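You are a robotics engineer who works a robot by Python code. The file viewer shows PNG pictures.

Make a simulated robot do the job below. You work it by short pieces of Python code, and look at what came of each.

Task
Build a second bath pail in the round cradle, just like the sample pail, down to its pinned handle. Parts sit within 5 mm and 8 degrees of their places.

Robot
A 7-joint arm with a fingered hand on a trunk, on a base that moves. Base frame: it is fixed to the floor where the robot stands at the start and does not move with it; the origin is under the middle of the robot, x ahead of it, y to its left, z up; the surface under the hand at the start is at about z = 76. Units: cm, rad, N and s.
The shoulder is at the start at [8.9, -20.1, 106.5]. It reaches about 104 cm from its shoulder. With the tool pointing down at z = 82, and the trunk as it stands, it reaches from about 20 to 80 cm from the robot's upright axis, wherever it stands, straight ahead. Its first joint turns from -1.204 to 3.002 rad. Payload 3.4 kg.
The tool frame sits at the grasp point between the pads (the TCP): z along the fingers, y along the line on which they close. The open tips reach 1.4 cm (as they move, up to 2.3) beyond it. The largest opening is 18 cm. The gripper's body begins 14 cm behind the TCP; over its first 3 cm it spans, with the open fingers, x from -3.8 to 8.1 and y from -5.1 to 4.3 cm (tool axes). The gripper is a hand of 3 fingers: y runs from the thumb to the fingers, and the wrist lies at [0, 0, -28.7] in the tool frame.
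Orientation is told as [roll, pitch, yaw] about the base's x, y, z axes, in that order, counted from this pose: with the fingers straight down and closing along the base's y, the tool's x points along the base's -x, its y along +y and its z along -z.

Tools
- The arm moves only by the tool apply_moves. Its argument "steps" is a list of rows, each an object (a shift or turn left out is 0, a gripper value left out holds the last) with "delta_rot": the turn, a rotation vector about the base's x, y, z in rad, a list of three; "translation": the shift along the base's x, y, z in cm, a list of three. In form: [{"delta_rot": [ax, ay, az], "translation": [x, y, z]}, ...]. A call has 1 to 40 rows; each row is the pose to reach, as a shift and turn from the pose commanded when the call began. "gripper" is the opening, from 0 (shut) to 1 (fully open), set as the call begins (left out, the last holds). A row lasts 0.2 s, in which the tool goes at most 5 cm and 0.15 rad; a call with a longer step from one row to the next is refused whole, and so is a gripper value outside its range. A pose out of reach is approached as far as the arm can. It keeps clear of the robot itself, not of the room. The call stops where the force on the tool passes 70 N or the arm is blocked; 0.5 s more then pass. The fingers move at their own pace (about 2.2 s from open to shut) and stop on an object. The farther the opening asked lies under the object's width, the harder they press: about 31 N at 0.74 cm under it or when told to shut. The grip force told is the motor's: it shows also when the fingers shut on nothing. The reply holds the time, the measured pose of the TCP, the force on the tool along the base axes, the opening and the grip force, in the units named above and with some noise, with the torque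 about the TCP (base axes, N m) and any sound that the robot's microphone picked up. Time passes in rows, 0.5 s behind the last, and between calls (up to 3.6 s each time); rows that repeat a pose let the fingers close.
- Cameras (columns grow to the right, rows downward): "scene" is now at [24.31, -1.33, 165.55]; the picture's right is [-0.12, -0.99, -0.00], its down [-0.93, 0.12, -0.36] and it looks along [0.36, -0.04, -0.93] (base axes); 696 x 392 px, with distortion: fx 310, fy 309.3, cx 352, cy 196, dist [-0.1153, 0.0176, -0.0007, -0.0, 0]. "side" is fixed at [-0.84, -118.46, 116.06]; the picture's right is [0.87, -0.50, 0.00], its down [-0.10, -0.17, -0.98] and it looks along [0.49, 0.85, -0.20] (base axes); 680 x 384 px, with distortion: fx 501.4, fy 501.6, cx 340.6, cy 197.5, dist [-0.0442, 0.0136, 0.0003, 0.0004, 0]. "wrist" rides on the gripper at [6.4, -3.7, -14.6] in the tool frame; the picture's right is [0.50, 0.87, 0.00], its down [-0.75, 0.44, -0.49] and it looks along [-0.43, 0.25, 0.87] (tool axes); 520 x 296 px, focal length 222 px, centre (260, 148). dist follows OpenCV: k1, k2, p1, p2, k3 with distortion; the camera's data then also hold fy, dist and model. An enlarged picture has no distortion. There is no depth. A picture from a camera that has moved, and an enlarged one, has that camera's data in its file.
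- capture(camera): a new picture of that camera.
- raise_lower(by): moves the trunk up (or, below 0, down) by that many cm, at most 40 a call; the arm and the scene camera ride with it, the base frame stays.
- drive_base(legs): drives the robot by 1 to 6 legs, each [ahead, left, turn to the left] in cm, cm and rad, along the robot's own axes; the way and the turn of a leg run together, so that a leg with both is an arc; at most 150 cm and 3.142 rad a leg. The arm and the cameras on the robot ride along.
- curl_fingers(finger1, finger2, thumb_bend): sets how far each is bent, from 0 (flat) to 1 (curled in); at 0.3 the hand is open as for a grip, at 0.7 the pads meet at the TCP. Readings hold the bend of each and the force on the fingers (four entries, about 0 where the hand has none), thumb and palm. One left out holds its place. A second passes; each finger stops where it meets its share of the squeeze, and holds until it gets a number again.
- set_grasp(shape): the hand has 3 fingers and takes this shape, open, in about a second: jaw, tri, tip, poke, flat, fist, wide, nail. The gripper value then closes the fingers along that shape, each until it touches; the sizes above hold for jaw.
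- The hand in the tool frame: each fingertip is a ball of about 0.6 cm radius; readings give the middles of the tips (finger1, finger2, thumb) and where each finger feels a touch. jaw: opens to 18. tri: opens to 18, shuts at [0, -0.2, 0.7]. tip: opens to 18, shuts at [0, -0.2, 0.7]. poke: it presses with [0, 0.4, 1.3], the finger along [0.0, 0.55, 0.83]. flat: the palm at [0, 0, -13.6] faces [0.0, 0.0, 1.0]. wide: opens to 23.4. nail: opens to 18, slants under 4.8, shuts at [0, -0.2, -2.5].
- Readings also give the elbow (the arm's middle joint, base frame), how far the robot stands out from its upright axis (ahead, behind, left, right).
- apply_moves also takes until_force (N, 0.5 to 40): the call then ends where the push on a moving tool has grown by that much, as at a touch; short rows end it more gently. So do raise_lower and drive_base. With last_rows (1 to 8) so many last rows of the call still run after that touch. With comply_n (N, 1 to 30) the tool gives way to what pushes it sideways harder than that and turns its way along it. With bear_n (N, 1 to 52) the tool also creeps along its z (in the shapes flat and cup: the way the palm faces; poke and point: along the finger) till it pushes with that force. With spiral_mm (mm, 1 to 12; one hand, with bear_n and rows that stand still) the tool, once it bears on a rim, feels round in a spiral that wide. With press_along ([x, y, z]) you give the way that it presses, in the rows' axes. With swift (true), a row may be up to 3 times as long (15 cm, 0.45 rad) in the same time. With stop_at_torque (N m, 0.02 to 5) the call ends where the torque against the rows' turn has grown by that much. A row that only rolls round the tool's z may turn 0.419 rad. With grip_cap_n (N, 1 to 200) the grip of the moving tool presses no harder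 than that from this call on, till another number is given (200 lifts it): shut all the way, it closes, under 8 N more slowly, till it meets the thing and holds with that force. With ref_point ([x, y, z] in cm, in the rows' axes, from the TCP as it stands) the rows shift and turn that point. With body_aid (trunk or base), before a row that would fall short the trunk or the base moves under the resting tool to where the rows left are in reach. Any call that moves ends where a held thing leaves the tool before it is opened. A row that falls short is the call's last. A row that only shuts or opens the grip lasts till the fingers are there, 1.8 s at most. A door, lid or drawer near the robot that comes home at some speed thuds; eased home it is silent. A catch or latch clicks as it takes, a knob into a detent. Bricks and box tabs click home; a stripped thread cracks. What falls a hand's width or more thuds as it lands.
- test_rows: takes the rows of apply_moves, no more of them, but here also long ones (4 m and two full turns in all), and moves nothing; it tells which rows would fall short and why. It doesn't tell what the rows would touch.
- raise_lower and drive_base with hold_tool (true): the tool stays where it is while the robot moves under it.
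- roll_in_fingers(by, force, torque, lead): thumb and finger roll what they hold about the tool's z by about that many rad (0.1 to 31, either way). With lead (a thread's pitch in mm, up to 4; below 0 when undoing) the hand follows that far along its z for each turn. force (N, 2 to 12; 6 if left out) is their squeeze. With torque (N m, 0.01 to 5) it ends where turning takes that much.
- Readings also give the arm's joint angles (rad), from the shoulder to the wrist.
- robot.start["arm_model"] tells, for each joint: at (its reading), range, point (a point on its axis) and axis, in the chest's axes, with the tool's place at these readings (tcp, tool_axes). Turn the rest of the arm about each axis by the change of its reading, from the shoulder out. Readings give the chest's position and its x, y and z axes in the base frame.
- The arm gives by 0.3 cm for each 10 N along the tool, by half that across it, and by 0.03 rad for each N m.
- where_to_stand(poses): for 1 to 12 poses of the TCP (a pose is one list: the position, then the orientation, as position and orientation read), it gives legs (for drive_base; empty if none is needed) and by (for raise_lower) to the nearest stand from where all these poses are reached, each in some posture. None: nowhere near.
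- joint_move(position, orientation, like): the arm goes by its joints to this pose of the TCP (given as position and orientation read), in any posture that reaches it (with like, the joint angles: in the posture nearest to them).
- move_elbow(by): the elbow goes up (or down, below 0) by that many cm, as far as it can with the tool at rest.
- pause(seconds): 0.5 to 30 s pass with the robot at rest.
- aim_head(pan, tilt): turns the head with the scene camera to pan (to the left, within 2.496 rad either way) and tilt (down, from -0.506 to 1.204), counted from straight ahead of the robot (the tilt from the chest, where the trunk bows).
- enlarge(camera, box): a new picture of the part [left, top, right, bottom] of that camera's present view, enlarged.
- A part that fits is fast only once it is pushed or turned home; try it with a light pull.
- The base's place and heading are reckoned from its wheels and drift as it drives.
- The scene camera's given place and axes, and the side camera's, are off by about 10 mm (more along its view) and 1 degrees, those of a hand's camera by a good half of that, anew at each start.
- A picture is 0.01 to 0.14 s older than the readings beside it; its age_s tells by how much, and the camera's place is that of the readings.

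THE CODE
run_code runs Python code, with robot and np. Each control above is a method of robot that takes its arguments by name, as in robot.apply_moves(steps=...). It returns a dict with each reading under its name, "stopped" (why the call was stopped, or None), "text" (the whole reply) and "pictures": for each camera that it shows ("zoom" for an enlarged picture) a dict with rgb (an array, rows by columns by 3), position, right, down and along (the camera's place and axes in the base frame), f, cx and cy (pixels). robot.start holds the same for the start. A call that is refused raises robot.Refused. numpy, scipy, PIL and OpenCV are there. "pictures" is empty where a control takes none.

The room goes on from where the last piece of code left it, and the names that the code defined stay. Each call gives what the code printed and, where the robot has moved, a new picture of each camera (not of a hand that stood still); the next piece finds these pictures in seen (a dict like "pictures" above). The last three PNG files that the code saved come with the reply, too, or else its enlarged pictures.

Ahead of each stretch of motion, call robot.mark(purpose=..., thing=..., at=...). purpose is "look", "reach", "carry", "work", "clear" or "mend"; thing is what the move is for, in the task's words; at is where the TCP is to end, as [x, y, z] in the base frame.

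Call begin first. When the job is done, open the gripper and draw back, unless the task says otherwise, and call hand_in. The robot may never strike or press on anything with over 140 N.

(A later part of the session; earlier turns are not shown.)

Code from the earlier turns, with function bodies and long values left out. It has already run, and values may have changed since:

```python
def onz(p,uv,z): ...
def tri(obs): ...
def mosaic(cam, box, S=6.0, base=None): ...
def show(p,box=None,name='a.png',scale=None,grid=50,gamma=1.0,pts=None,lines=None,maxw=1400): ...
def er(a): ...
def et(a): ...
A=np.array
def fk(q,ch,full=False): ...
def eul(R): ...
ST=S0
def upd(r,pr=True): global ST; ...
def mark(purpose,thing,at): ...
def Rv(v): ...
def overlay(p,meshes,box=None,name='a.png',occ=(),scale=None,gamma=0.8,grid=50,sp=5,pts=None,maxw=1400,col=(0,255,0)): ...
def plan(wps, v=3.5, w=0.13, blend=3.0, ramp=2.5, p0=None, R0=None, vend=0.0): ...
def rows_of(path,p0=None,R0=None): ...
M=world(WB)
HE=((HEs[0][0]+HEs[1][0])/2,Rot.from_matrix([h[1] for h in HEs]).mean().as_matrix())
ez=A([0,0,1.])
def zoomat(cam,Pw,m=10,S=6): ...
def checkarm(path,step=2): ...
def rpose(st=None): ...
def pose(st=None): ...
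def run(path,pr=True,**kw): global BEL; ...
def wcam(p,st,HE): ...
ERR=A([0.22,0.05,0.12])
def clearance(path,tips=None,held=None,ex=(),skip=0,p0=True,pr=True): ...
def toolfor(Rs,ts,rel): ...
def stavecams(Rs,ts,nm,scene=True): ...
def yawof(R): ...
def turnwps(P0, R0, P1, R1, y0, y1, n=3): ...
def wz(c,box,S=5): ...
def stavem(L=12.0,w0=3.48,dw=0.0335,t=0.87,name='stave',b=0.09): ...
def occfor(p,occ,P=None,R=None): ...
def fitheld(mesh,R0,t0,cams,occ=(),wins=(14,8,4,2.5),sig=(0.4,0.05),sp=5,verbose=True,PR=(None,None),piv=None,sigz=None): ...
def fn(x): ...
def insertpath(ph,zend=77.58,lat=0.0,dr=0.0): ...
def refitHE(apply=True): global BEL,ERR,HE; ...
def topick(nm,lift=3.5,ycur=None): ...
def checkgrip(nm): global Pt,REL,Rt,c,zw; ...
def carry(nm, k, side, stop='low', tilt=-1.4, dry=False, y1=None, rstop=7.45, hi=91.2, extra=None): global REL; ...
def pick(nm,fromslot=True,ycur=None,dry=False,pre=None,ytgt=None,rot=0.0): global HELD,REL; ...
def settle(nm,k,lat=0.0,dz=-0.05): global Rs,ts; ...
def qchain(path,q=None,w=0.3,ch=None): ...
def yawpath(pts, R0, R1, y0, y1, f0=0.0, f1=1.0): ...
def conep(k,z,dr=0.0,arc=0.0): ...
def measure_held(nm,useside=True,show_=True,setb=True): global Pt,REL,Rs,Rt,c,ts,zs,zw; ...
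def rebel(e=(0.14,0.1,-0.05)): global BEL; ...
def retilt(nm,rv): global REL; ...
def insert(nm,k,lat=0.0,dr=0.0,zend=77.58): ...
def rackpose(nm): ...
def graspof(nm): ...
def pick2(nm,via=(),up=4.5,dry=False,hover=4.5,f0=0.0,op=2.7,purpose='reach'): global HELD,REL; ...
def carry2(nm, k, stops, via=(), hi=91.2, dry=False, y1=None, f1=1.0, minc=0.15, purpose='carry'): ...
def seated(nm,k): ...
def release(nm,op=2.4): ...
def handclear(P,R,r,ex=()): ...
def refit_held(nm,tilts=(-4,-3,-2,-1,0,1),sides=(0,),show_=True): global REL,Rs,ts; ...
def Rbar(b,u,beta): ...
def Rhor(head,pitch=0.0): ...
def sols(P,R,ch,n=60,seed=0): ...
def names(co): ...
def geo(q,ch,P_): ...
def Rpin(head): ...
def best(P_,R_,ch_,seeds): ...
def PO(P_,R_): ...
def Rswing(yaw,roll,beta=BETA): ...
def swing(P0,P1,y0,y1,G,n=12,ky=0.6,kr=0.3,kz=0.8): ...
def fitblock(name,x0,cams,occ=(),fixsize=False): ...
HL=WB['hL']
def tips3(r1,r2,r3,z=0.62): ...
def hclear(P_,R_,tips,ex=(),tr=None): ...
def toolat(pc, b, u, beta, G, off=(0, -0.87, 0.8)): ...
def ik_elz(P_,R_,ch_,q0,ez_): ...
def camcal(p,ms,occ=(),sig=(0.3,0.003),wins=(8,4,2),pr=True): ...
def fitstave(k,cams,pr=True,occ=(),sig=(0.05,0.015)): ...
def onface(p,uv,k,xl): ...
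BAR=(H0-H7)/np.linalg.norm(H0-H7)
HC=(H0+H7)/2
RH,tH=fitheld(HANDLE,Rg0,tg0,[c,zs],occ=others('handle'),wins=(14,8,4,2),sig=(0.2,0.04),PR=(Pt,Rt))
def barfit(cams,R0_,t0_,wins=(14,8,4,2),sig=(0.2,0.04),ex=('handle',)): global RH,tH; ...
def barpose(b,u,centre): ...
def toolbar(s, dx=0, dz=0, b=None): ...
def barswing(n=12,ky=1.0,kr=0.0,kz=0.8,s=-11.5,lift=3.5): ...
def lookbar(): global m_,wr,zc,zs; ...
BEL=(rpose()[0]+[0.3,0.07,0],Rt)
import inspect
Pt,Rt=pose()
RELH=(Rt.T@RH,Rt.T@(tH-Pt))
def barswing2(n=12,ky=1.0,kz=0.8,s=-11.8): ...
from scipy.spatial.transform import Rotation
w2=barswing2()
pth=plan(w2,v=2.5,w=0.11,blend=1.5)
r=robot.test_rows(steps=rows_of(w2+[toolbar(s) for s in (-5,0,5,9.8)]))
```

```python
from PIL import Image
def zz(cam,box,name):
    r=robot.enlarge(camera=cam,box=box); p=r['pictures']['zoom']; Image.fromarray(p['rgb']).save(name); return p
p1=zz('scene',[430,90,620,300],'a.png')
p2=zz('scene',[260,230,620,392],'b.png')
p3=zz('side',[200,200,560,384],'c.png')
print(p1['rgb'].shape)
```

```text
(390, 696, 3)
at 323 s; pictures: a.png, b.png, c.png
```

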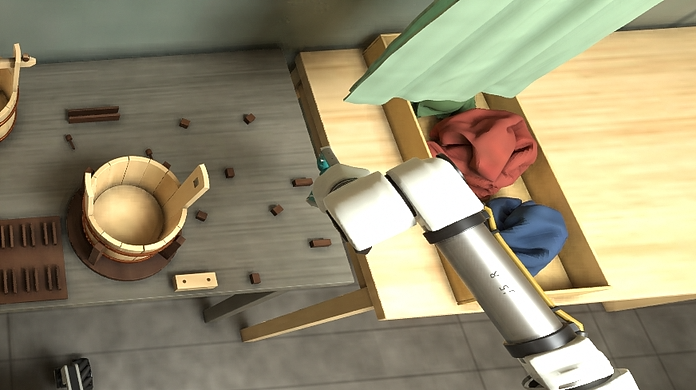

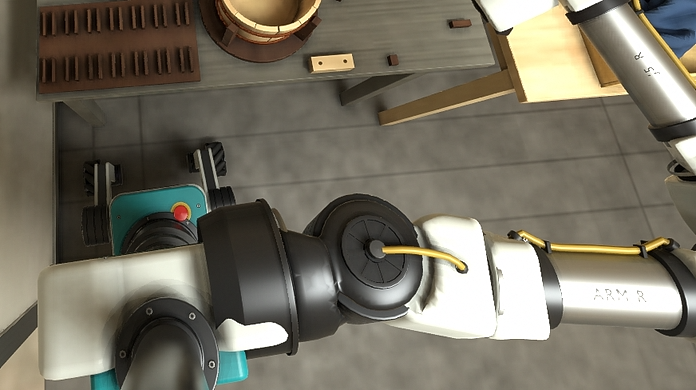

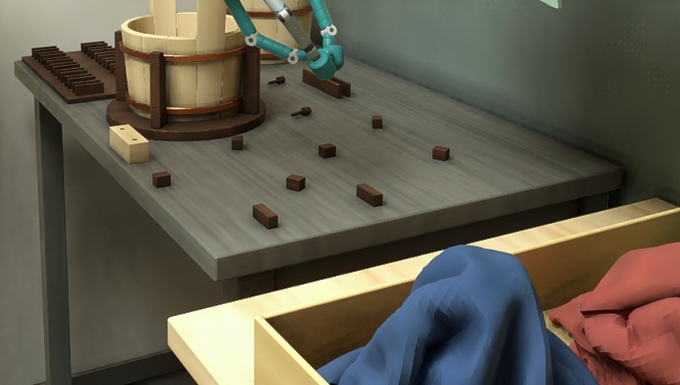

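```python
print(ST['text'])
p1=zz('wrist',[200,0,330,150],'a.png')
p2=zz('scene',[490,100,560,200],'b.png')
p3=zz('scene',[500,190,570,280],'c.png')
for p in (p1,p2): print({k:v for k,v in p.items() if k!='rgb'})
```

```text
clock: 322.5
position: [53.31, -36.57, 91.16]
orientation: [-0.258, -0.651, -0.324]
wrist_force: [-0.6, 0.4, -0.3]
moment: [0.01, 0.01, -0.01]
grip_width: 0.26
finger_force: 0.1
shape: fingers
bend: [0.77, 0.69, 0.69]
finger forces: [0.0, 0.1, 0.1, 0.1, 0.0, 0.0]
fingertips: [[-1.25, -0.51, -0.32], [-0.75, 0.49, 0.68], [-0.05, -0.88, 0.83]]
joint angles: [1.459, 1.866, -1.279, 2.14, -2.096, 1.241, 2.367]
elbow: [5.95, -35.71, 116.71]
joints allow a turn about the tool's z of: [0.698, -6.109]
trunk travel left (down, up): [-24.8, 29.5]
robot x, y, heading: [7.67, 22.02, 0.0]
stands out: [48.5, 27.6, 25.1, 65.3]
chest position: [12.07, 21.36, 114.16]
chest axes: [[0.9916, 0.0034, -0.1295], [-0.0025, 1.0, 0.0064], [0.1295, -0.006, 0.9916]]
head pan, tilt: [-0.124, 1.196]
heard: thud
stopped in row 12: the held thing left the tool; the commanded pose is now the measured one
{'position': array([ 39.63, -31.95,  99.35]), 'right': array([ 0.02,  0.88, -0.47]), 'down': array([0.53, 0.39, 0.75]), 'along': array([ 0.85, -0.27, -0.46]), 'f': 438.8, 'cx': 250.1, 'cy': 292.1, 'age_s': 0.036}
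{'position': array([ 22.49,  20.24, 173.67]), 'right': array([-0.12, -0.99, -0.01]), 'down': array([-0.92,  0.11, -0.36]), 'along': array([ 0.36, -0.04, -0.93]), 'f': 1127.1, 'cx': -313.1, 'cy': 373.5, 'age_s': 0.039}
at 323 s; pictures: a.png, b.png, c.png
```

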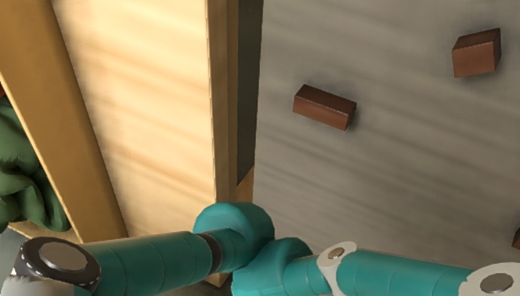

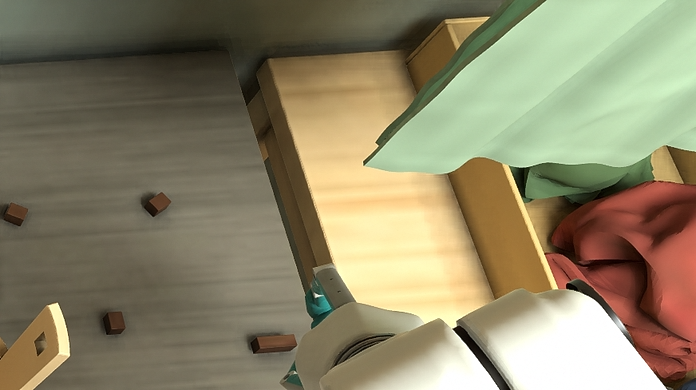

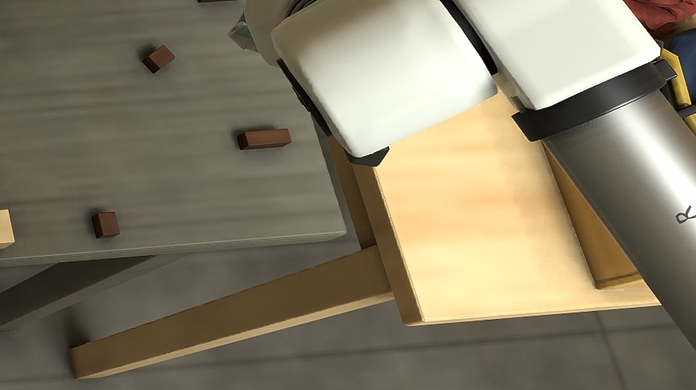

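```python
mark('look','handle',pose()[0])
r=robot.aim_head(pan=-2.45,tilt=0.85); 
print(r['text']); print(r['pictures'].keys())
```

```text
clock: 325.5
position: [53.2, -36.52, 91.28]
orientation: [-0.254, -0.649, -0.327]
wrist_force: [0.3, -0.1, -0.3]
moment: [0.01, 0.0, -0.02]
grip_width: 0.21
finger_force: 0.1
shape: fingers
bend: [0.77, 0.69, 0.69]
finger forces: [0.0, 0.0, 0.0, 0.0, 0.1, 0.0]
fingertips: [[-1.3, -0.47, -0.43], [-0.75, 0.49, 0.68], [0.01, -0.89, 0.74]]
joint angles: [1.459, 1.868, -1.279, 2.14, -2.096, 1.243, 2.368]
elbow: [5.68, -35.69, 116.49]
trunk travel left (down, up): [-24.8, 29.5]
robot x, y, heading: [7.69, 22.02, 0.002]
stands out: [48.3, 27.6, 25.1, 65.2]
chest position: [11.92, 21.3, 114.23]
chest axes: [[0.9918, 0.0035, -0.1279], [-0.0027, 1.0, 0.0062], [0.1279, -0.0058, 0.9918]]
head pan, tilt: [-2.45, 0.852]
dict_keys([])
at 326 s; pictures: scene, wrist, side
```

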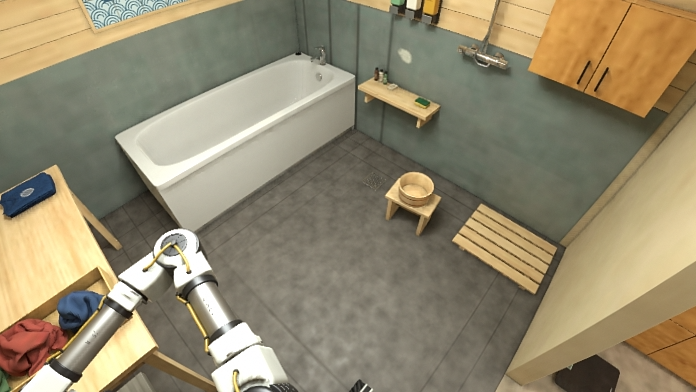

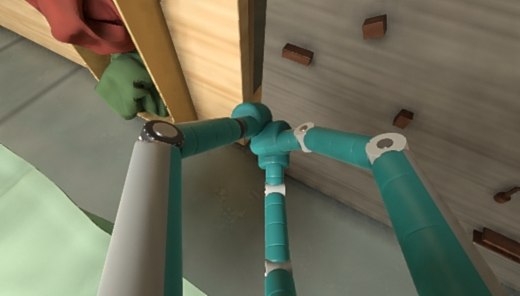

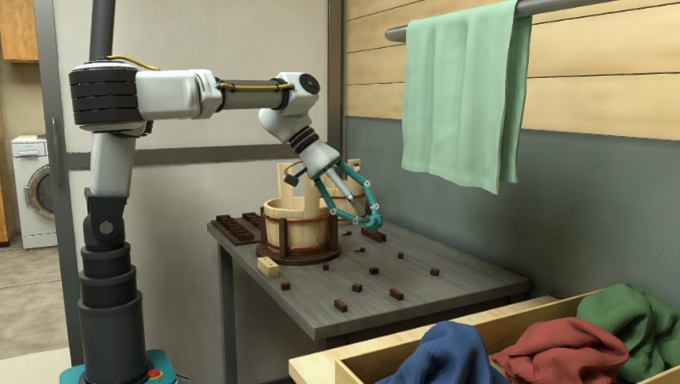

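```python
upd(r) if 'upd' in globals() and False else None
sc=seen['scene']; print({k:v for k,v in sc.items() if k!='rgb'})
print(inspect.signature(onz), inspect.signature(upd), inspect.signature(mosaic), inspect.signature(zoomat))
for nm,uv in dict(stool=(418,236),stool2=(388,220),mat=(453,241),mat2=(535,293),tub1=(197,229),tub2=(355,127),wall=(510,380),wall2=(560,245),benchleg=(122,248)).items():
    try: print(nm,onz(sc,uv,0))
    except Exception as e: print(e); break
```

```text
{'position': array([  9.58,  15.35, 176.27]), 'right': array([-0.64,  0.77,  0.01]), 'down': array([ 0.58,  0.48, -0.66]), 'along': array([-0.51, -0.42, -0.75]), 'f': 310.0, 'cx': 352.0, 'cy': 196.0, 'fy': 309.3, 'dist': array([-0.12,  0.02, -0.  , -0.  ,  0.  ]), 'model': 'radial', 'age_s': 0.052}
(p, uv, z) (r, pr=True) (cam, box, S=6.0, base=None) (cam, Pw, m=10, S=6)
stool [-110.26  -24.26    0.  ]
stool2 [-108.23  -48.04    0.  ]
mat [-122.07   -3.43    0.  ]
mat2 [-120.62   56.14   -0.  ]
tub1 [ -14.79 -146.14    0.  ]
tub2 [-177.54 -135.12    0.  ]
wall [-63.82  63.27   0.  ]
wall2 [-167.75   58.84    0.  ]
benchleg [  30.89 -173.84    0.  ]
at 326 s; pictures: none, as the robot has not moved
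```

```python
mark('mend','handle',pose()[0]+A([-60,-27,0]))
r=robot.drive_base(legs=[[-60,-27,0]]); upd(r)
r=robot.aim_head(pan=-0.3,tilt=0.8); upd(r)
print(r['text'])
```

```text
t 329.5 stop None 
 pos [-5.18, -63.51, 91.43] ori [-0.254, -0.649, -0.327] F [-0.1, 0.2, 0.1] M [0.0, 0.04, 0.01] w 0.21 gf 0.0 
 tips [[-1.3, -0.47, -0.43], [-0.75, 0.49, 0.68], [0.01, -0.89, 0.74]] ff [0.1, 0.0, 0.0, 0.0, 0.0, 0.0] 
 q [1.459, 1.868, -1.279, 2.142, -2.096, 1.244, 2.37] elbow [-52.39, -62.75, 116.71]
t 331.9 stop None 
 pos [-5.17, -63.53, 91.4] ori [-0.254, -0.649, -0.327] F [0.3, -0.1, 0.6] M [0.01, 0.06, -0.01] w 0.21 gf 0.1 
 tips [[-1.3, -0.47, -0.43], [-0.75, 0.49, 0.68], [0.01, -0.89, 0.74]] ff [0.0, 0.1, 0.0, 0.1, 0.0, 0.0] 
 q [1.459, 1.868, -1.279, 2.14, -2.096, 1.243, 2.368] elbow [-52.39, -62.75, 116.71]
clock: 331.9
position: [-5.17, -63.53, 91.4]
orientation: [-0.254, -0.649, -0.327]
wrist_force: [0.3, -0.1, 0.6]
moment: [0.01, 0.06, -0.01]
grip_width: 0.21
finger_force: 0.1
shape: fingers
bend: [0.77, 0.69, 0.69]
finger forces: [0.0, 0.1, 0.0, 0.1, 0.0, 0.0]
fingertips: [[-1.3, -0.47, -0.43], [-0.75, 0.49, 0.68], [0.01, -0.89, 0.74]]
joint angles: [1.459, 1.868, -1.279, 2.14, -2.096, 1.243, 2.368]
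elbow: [-52.39, -62.75, 116.71]
trunk travel left (down, up): [-24.8, 29.5]
robot x, y, heading: [-50.21, -5.25, 0.002]
stands out: [48.3, 26.4, 24.7, 65.2]
chest position: [-46.5, -5.57, 114.11]
chest axes: [[0.9918, 0.0029, -0.1278], [-0.0021, 1.0, 0.0062], [0.1279, -0.0059, 0.9918]]
head pan, tilt: [-0.302, 0.798]
at 332 s; pictures: scene, wrist, side
```

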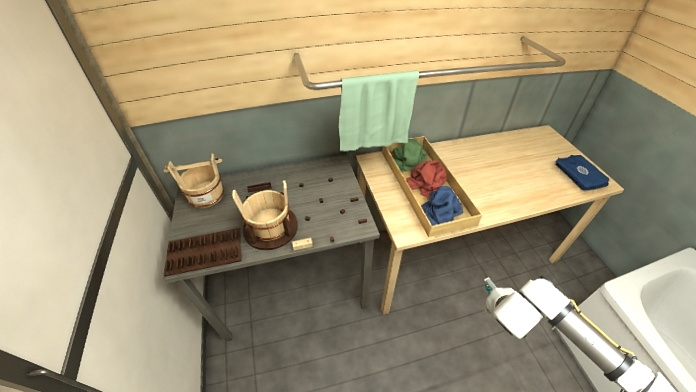

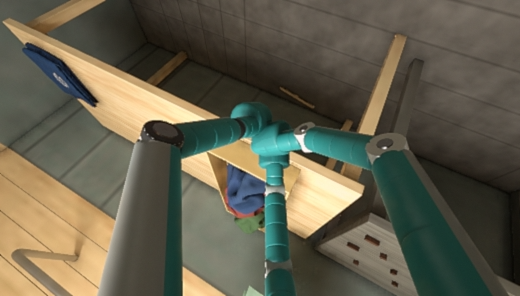

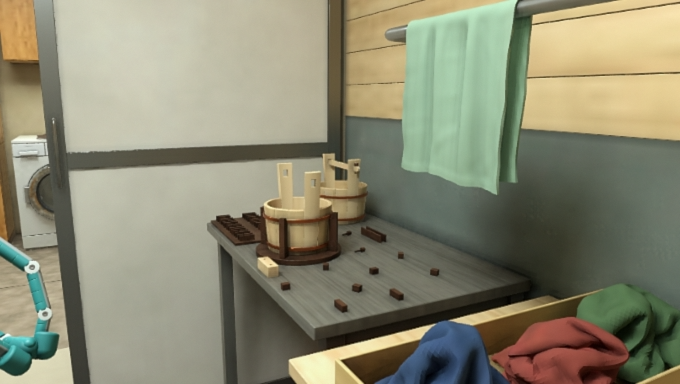

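```python
print(pose(), rpose(), ERR)
wr=wcam(mosaic('wrist',[0,0,520,296],S=3),ST,HE)
Image.fromarray(wr['rgb']).save('w_full.png')
show(wr,[400,0,1400,560],name='a.png') if False else None
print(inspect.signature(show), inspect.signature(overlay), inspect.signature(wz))
p=zz('wrist',[260,60,360,130],'b.png')
overlay(wr,[],name='a.png',maxw=1500)
scm=mosaic('scene',[150,120,660,345],S=3); overlay(scm,[],name='c.png',maxw=1500)
```

```text
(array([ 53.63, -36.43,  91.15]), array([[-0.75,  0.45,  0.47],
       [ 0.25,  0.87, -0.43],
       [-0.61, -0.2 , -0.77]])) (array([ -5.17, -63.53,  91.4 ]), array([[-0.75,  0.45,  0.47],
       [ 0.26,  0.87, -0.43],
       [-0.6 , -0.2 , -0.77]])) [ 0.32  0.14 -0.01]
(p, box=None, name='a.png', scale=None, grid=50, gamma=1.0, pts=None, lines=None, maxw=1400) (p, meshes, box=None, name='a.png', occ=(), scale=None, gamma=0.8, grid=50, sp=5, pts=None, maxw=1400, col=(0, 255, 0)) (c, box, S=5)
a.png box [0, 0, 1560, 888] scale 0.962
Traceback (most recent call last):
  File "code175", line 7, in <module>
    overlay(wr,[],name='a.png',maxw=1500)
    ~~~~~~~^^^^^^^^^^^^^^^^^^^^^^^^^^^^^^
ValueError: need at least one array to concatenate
at 332 s; pictures: w_full.png, b.png, a.png
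```

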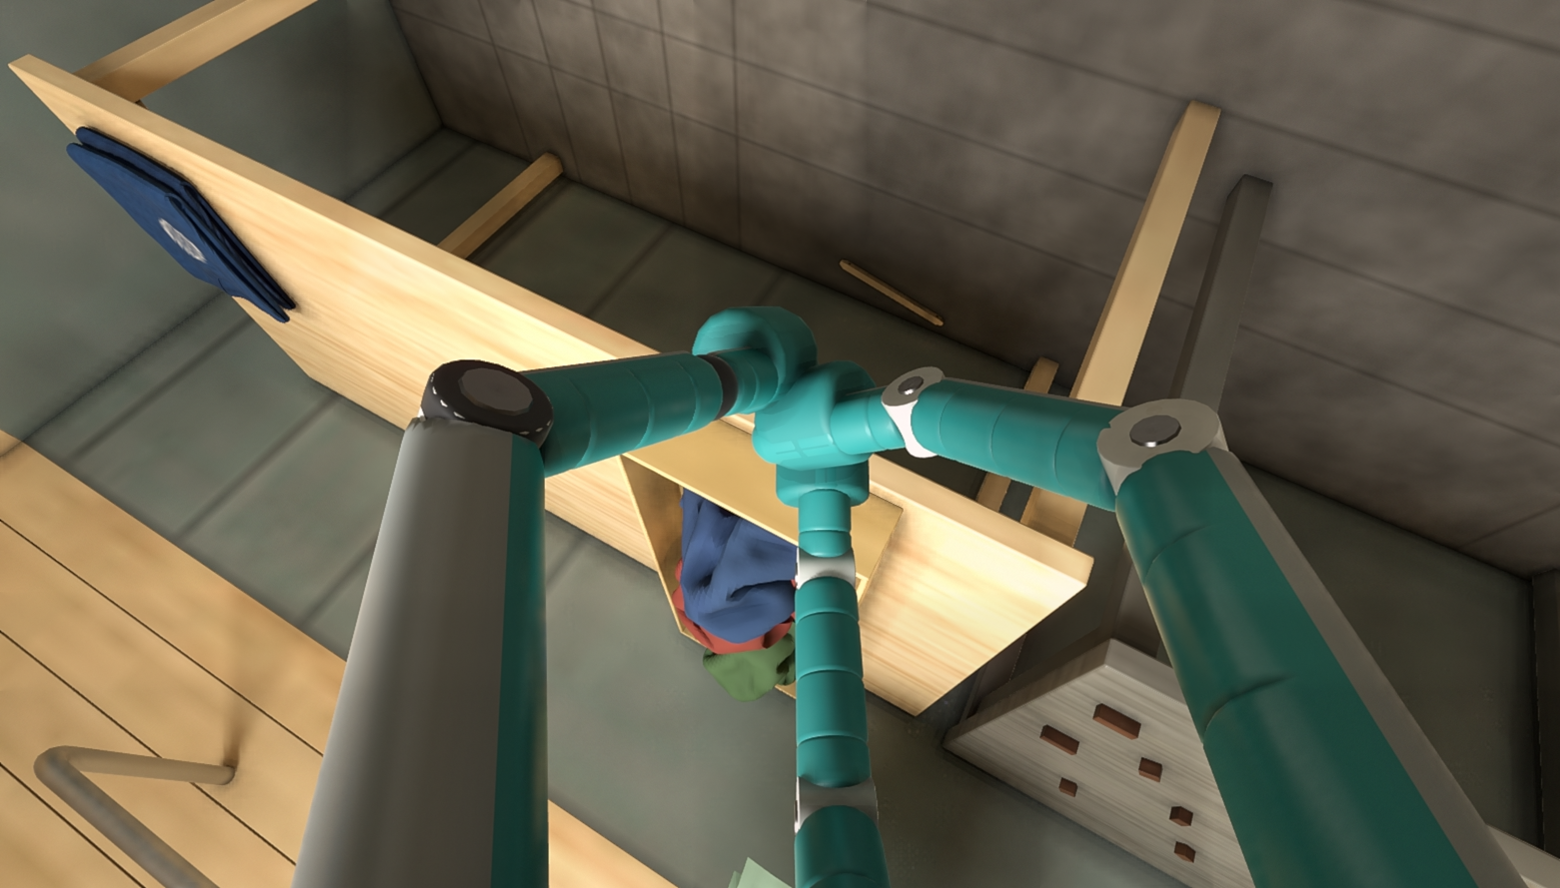

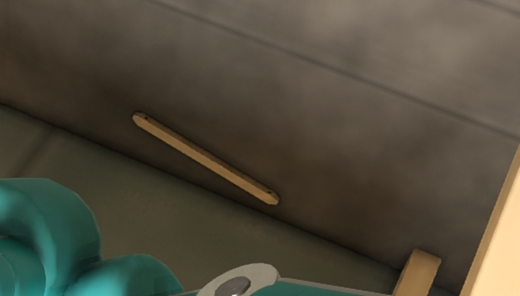

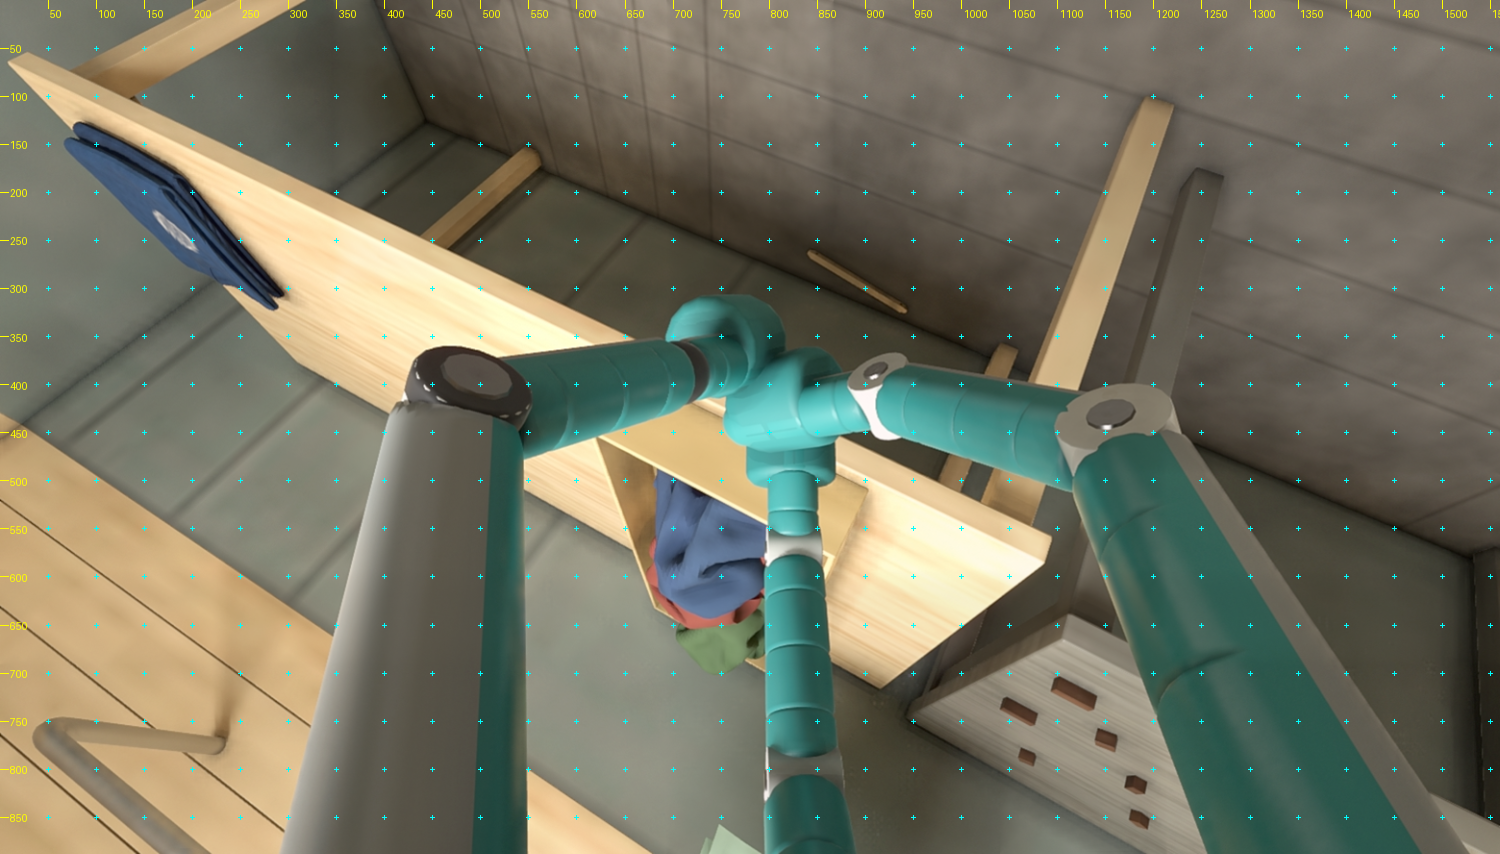

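```python
print(BEL)
print({k:v for k,v in wr.items() if k!='rgb'})
for nm,uv,z in [('h_far',(841,263),0.8),('h_near',(943,323),0.8),('wall1',(441,127),0),('wall2',(740,248),0),('wall3',(1000,360),0),('wall4',(1530,578),0),('legF1',(1190,100),0),('legF2',(1221,108),0),('legB1',(1041,357),0),('legB2',(1059,363),0),('tleg1',(1245,175),0),('tleg2',(1273,183),0),('legBR',(550,152),0),('legBR2',(563,172),0)]:
    print(nm,onz(wr,uv,z))
scm=mosaic('scene',[150,120,660,345],S=3); show(scm,name='c.png',maxw=1500)
print({k:v for k,v in scm.items() if k!='rgb'})
```

```text
(array([ 53.63, -36.43,  91.15]), array([[-0.75,  0.45,  0.47],
       [ 0.25,  0.87, -0.43],
       [-0.61, -0.2 , -0.77]]))
{'position': array([ 40.84, -32.81,  99.61]), 'right': array([ 0.01,  0.88, -0.48]), 'down': array([0.52, 0.41, 0.75]), 'along': array([ 0.85, -0.26, -0.46]), 'f': 667.2, 'cx': np.float64(780.2), 'cy': np.float64(444.09968511021145), 'cam': 'wrist'}
h_far [140.52 -73.59   0.8 ]
h_near [146.29 -49.47   0.8 ]
wall1 [ 146.21 -191.03    0.  ]
wall2 [148.11 -99.33   0.  ]
wall3 [151.32 -35.93  -0.  ]
wall4 [153.86  61.68   0.  ]
legF1 [ 92.01 -26.88   0.  ]
legF2 [ 91.98 -23.01   0.  ]
legB1 [146.15 -28.83  -0.  ]
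legB2 [145.91 -25.24   0.  ]
tleg1 [ 99.49 -15.9    0.  ]
tleg2 [ 99.48 -12.32   0.  ]
legBR [ 140.85 -152.36    0.  ]
legBR2 [ 145.62 -150.09    0.  ]
c.png box [0, 0, 1748, 795] scale 0.858
{'position': array([-33.28,  -8.71, 176.74]), 'right': array([-0.3 , -0.96, -0.01]), 'down': array([-0.68,  0.22, -0.7 ]), 'along': array([ 0.67, -0.2 , -0.72]), 'f': 930, 'cx': np.float64(668.7391148753429), 'cy': np.float64(266.59525631216525), 'cam': 'scene'}
at 332 s; pictures: c.png
```

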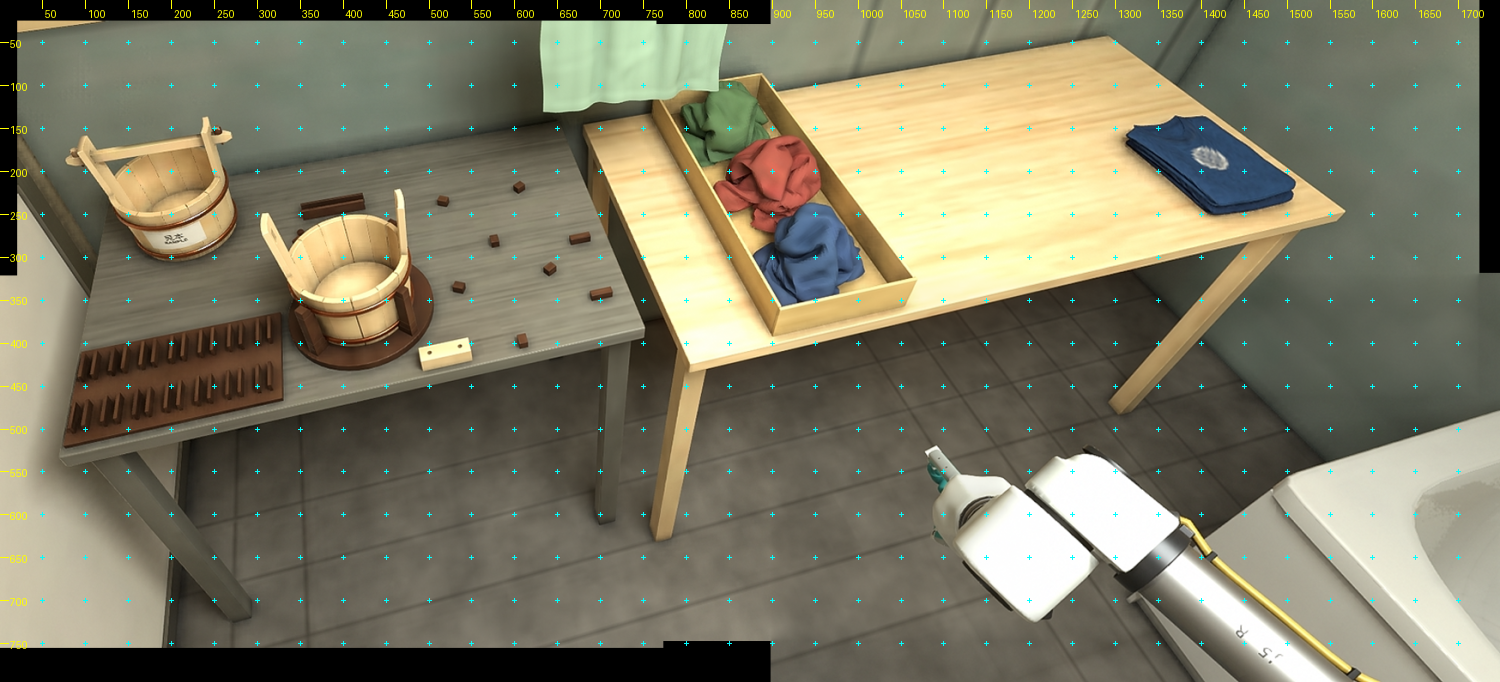

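```python
Pr,Rr_=rpose(); BEL=(Pr+ERR,Rr_)
print(pose())
wr=wcam(mosaic('wrist',[0,0,520,296],S=3),ST,HE)
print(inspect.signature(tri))
def tri2(ps,uvs):
    Aa=np.zeros((3,3)); bb=np.zeros(3); rs=[]
    for p,(u,v) in zip(ps,uvs):
        d=p['along']+p['right']*(u-p['cx'])/p['f']+p['down']*(v-p['cy'])/p['f']; d/=np.linalg.norm(d)
        Pm=np.eye(3)-np.outer(d,d); Aa+=Pm; bb+=Pm@p['position']; rs.append((Pm,p['position']))
    x=np.linalg.solve(Aa,bb); return x,[np.linalg.norm(Pm@(x-o)) for Pm,o in rs]
print('bench FL top',tri2([wr,scm],[(1088,585),(804,424)]))
print('bench FR top',tri2([wr,scm],[(9,66),(1568,246)]))
print('bench BL top',tri2([wr,scm],[(917,715),(680,146)]))
print('table FR top',tri2([wr,scm],[(1106,664),(752,381)]))
print('leg FL',tri2([wr,scm],[(1221,108),(763,632)]))
for nm,uv,z in [('h_far',(841,263),0.8),('h_near',(943,323),0.8),('wall1',(441,127),0),('wall2',(740,248),0),('wall3',(1000,360),0),('wall4',(1530,578),0),('legF1',(1190,100),0),('legF2',(1221,108),0),('legB1',(1041,357),0),('legB2',(1059,363),0)]:
    print(nm,onz(wr,uv,z))
am=robot.start['arm_model']; print(am)
print(robot.start['text'])
```

```text
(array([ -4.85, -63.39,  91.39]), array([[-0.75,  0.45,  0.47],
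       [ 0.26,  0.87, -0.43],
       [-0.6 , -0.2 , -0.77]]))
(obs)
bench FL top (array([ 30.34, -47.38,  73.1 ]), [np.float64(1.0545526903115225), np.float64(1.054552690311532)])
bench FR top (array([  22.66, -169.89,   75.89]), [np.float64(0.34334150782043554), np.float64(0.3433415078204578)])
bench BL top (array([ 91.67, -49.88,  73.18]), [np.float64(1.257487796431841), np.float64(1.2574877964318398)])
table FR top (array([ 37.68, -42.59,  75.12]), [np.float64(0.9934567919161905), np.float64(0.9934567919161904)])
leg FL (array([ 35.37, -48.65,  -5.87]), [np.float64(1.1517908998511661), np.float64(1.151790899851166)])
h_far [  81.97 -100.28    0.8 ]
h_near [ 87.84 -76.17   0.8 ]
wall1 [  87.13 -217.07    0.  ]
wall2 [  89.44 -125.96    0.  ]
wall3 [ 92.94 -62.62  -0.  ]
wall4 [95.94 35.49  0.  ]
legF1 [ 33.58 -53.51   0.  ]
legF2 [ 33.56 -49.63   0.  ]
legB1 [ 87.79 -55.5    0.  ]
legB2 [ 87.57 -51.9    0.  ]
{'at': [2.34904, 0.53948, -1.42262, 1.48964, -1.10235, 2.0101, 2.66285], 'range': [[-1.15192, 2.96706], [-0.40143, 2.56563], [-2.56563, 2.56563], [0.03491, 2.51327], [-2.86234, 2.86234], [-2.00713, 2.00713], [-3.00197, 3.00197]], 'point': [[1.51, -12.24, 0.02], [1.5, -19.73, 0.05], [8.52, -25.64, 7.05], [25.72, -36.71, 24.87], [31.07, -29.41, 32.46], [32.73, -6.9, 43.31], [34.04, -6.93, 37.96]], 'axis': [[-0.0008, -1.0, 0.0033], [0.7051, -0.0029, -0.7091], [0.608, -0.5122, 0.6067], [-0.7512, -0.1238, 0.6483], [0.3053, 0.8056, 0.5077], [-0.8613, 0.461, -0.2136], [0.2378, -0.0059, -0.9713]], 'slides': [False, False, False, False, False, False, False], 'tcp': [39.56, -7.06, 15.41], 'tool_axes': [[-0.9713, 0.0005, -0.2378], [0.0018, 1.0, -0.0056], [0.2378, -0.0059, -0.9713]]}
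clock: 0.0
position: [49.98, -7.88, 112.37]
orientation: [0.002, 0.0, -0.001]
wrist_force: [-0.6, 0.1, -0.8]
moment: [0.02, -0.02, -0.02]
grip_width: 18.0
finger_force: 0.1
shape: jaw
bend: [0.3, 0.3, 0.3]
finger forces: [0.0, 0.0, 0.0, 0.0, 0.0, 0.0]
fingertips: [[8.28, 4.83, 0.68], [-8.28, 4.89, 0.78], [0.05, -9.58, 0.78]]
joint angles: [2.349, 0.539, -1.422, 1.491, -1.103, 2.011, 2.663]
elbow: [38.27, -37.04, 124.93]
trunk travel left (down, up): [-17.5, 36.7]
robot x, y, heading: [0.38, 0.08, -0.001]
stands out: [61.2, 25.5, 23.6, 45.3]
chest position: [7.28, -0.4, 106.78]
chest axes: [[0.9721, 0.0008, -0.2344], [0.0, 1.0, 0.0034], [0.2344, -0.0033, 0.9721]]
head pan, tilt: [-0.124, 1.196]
at 332 s; pictures: 1639_zoom.png, 1640_zoom.png, 1641_zoom.png
```

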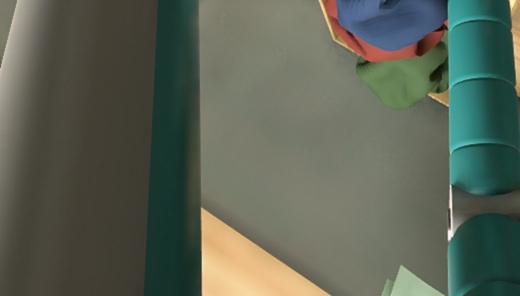

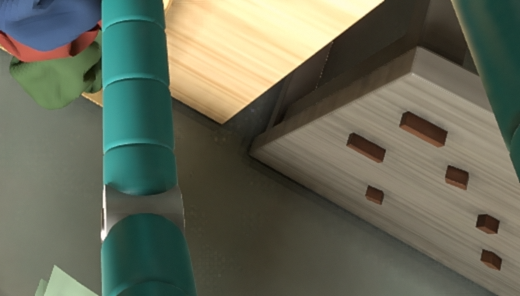

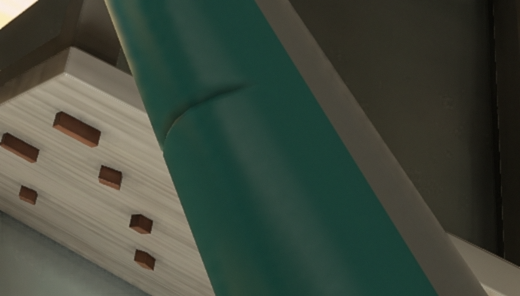

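```python
a1=wz(wr,[0,0,420,300],S=6); show(a1,name='a.png',gamma=0.7,maxw=1300)
a2=wz(wr,[850,330,1180,640],S=6); show(a2,name='b.png',gamma=0.7,maxw=1100)
a3=wz(wr,[800,220,1000,370],S=6); show(a3,name='c.png',gamma=0.6,scale=3)
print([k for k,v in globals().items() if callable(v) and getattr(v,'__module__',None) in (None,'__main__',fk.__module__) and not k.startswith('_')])
V=M['S7'].V; print(V.min(0),V.max(0))
```

```text
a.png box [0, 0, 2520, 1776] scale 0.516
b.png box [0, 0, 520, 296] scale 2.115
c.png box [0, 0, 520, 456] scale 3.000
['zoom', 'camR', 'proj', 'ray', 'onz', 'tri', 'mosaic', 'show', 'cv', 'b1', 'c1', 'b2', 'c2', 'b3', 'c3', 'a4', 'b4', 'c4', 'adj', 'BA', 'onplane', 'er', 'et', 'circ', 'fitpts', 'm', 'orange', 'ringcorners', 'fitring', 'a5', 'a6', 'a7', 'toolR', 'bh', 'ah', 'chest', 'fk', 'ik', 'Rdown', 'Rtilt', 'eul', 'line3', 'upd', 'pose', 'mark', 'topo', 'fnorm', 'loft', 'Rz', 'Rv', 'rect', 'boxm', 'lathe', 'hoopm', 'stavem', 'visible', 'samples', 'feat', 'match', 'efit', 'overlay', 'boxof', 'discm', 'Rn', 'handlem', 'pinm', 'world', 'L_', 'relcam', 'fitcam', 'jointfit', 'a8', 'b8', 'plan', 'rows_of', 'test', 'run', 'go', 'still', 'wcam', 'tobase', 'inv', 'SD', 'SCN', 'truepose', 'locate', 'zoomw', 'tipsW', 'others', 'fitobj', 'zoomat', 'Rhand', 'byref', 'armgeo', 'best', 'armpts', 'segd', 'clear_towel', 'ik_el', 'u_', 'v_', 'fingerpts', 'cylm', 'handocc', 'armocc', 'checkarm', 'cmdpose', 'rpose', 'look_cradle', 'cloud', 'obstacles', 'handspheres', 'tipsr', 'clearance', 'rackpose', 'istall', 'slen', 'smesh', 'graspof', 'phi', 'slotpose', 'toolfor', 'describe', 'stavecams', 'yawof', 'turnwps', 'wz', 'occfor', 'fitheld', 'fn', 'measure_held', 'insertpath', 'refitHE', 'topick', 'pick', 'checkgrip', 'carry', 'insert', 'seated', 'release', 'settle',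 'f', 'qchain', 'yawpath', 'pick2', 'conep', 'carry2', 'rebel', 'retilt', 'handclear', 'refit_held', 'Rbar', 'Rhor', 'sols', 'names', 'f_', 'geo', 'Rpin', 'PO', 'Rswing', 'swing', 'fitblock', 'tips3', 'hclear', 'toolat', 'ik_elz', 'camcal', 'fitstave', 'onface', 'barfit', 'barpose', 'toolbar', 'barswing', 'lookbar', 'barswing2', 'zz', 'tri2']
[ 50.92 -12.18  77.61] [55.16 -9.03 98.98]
at 332 s; pictures: a.png, b.png, c.png
```

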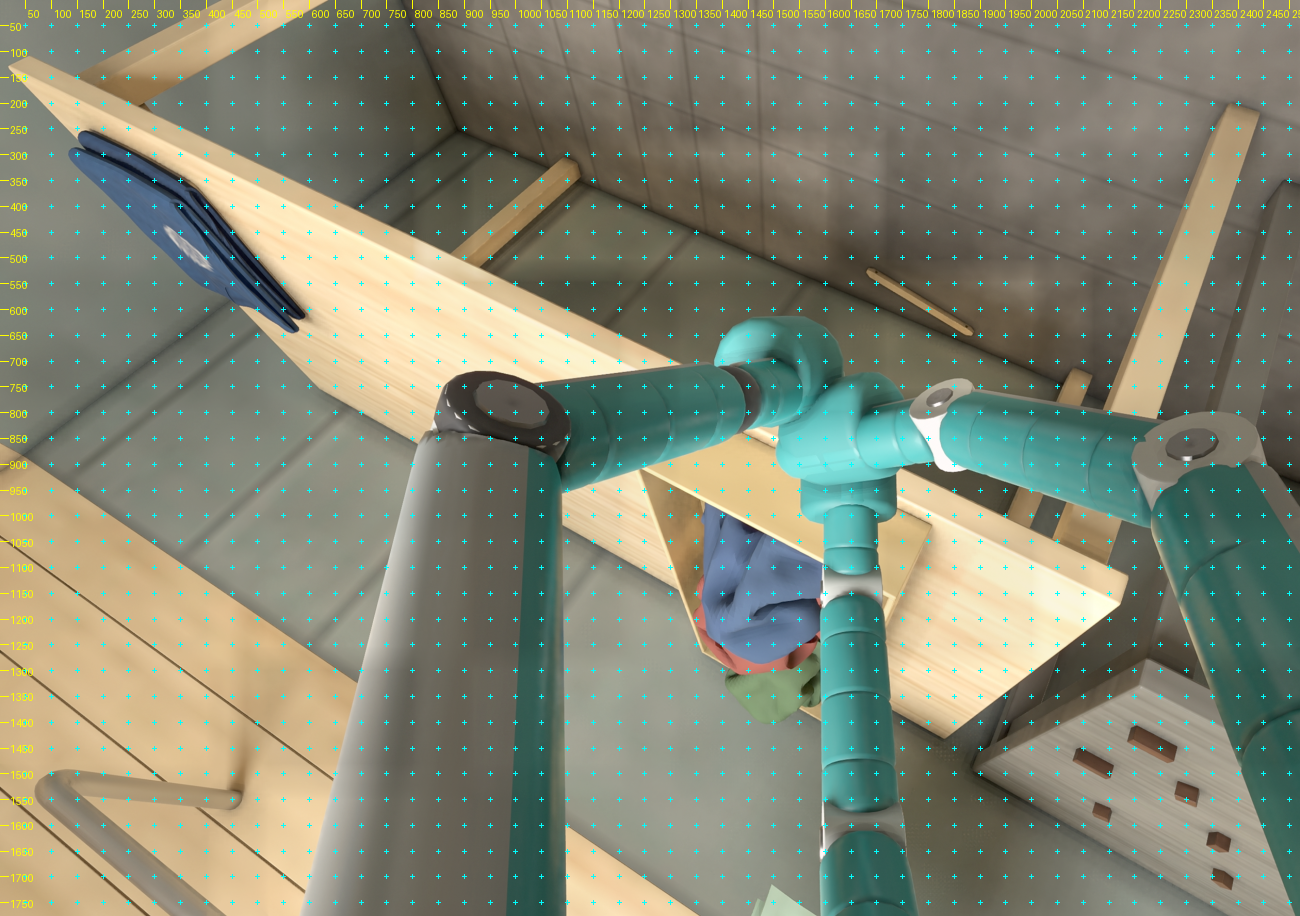

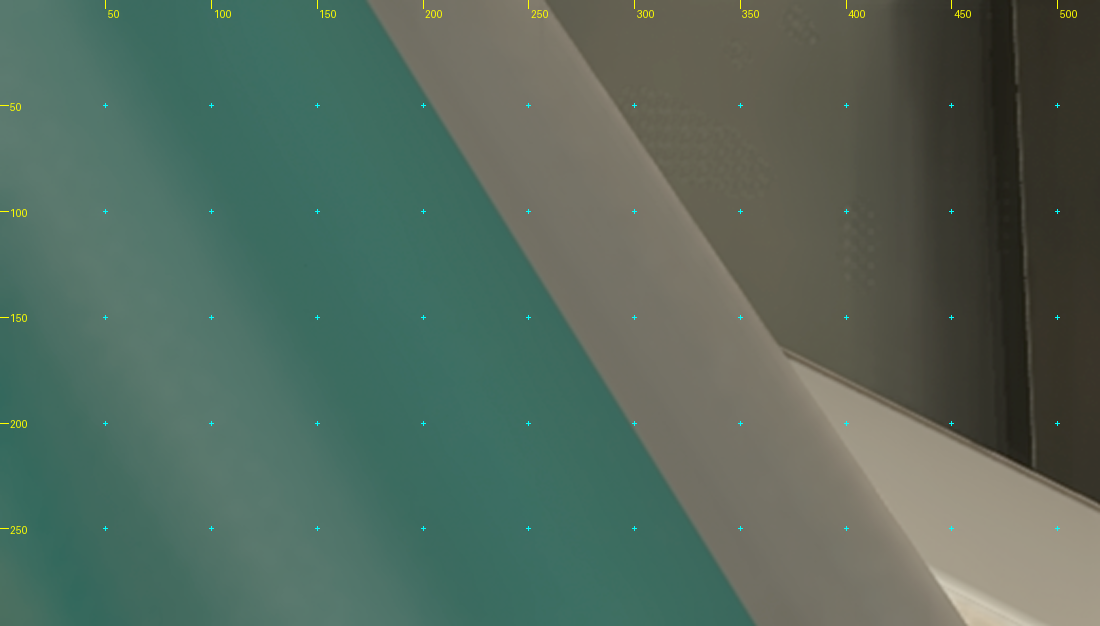

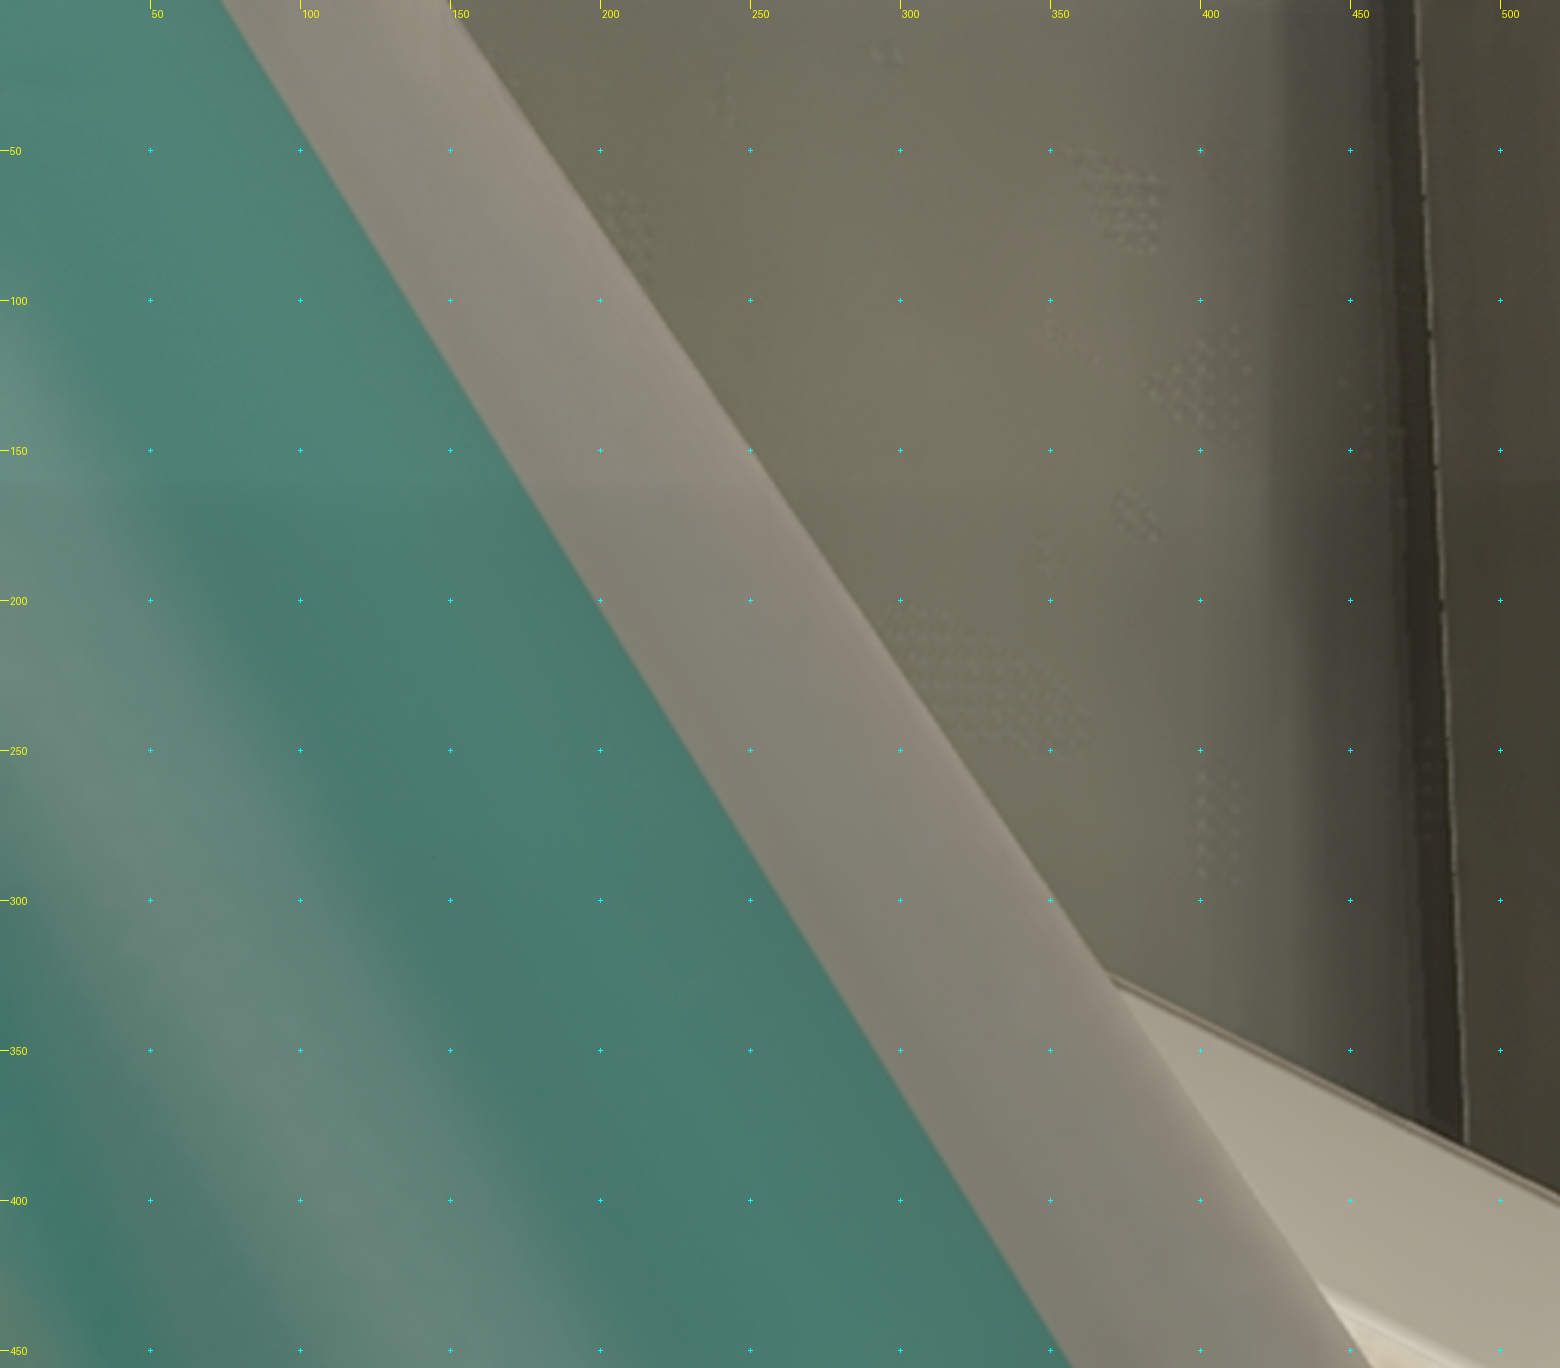

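```python
a3=wz(wr,[272,78,322,116],S=6); show(a3,name='c.png',gamma=0.6,scale=2.5,grid=1000)
a2=wz(wr,[0,0,110,70],S=6); show(a2,name='b.png',gamma=0.7,maxw=1100,grid=1000)
for tilt in (0,0.5,0.9):
    r=robot.where_to_stand(poses=[[60,-88,1.0,0,-tilt,0]]); print(tilt,r['text'] if isinstance(r,dict) and 'text' in r else r)
r=robot.where_to_stand(poses=[[71,-88,13,0,-0.9,0]]); print(r['text'] if r else r)
```

```text
c.png box [0, 0, 520, 296] scale 2.500
b.png box [0, 0, 660, 420] scale 1.667
0 legs: [[60.0, -60.0, 0.0], [0.0, 0.0, 0.262]]
by: -20.0
0.5 legs: [[60.0, -52.5, 0.0]]
by: -20.0
0.9 legs: None
by: None
legs: [[60.0, -52.5, 0.0]]
by: -20.0
at 332 s; pictures: scene, wrist, side, c.png, b.png
```

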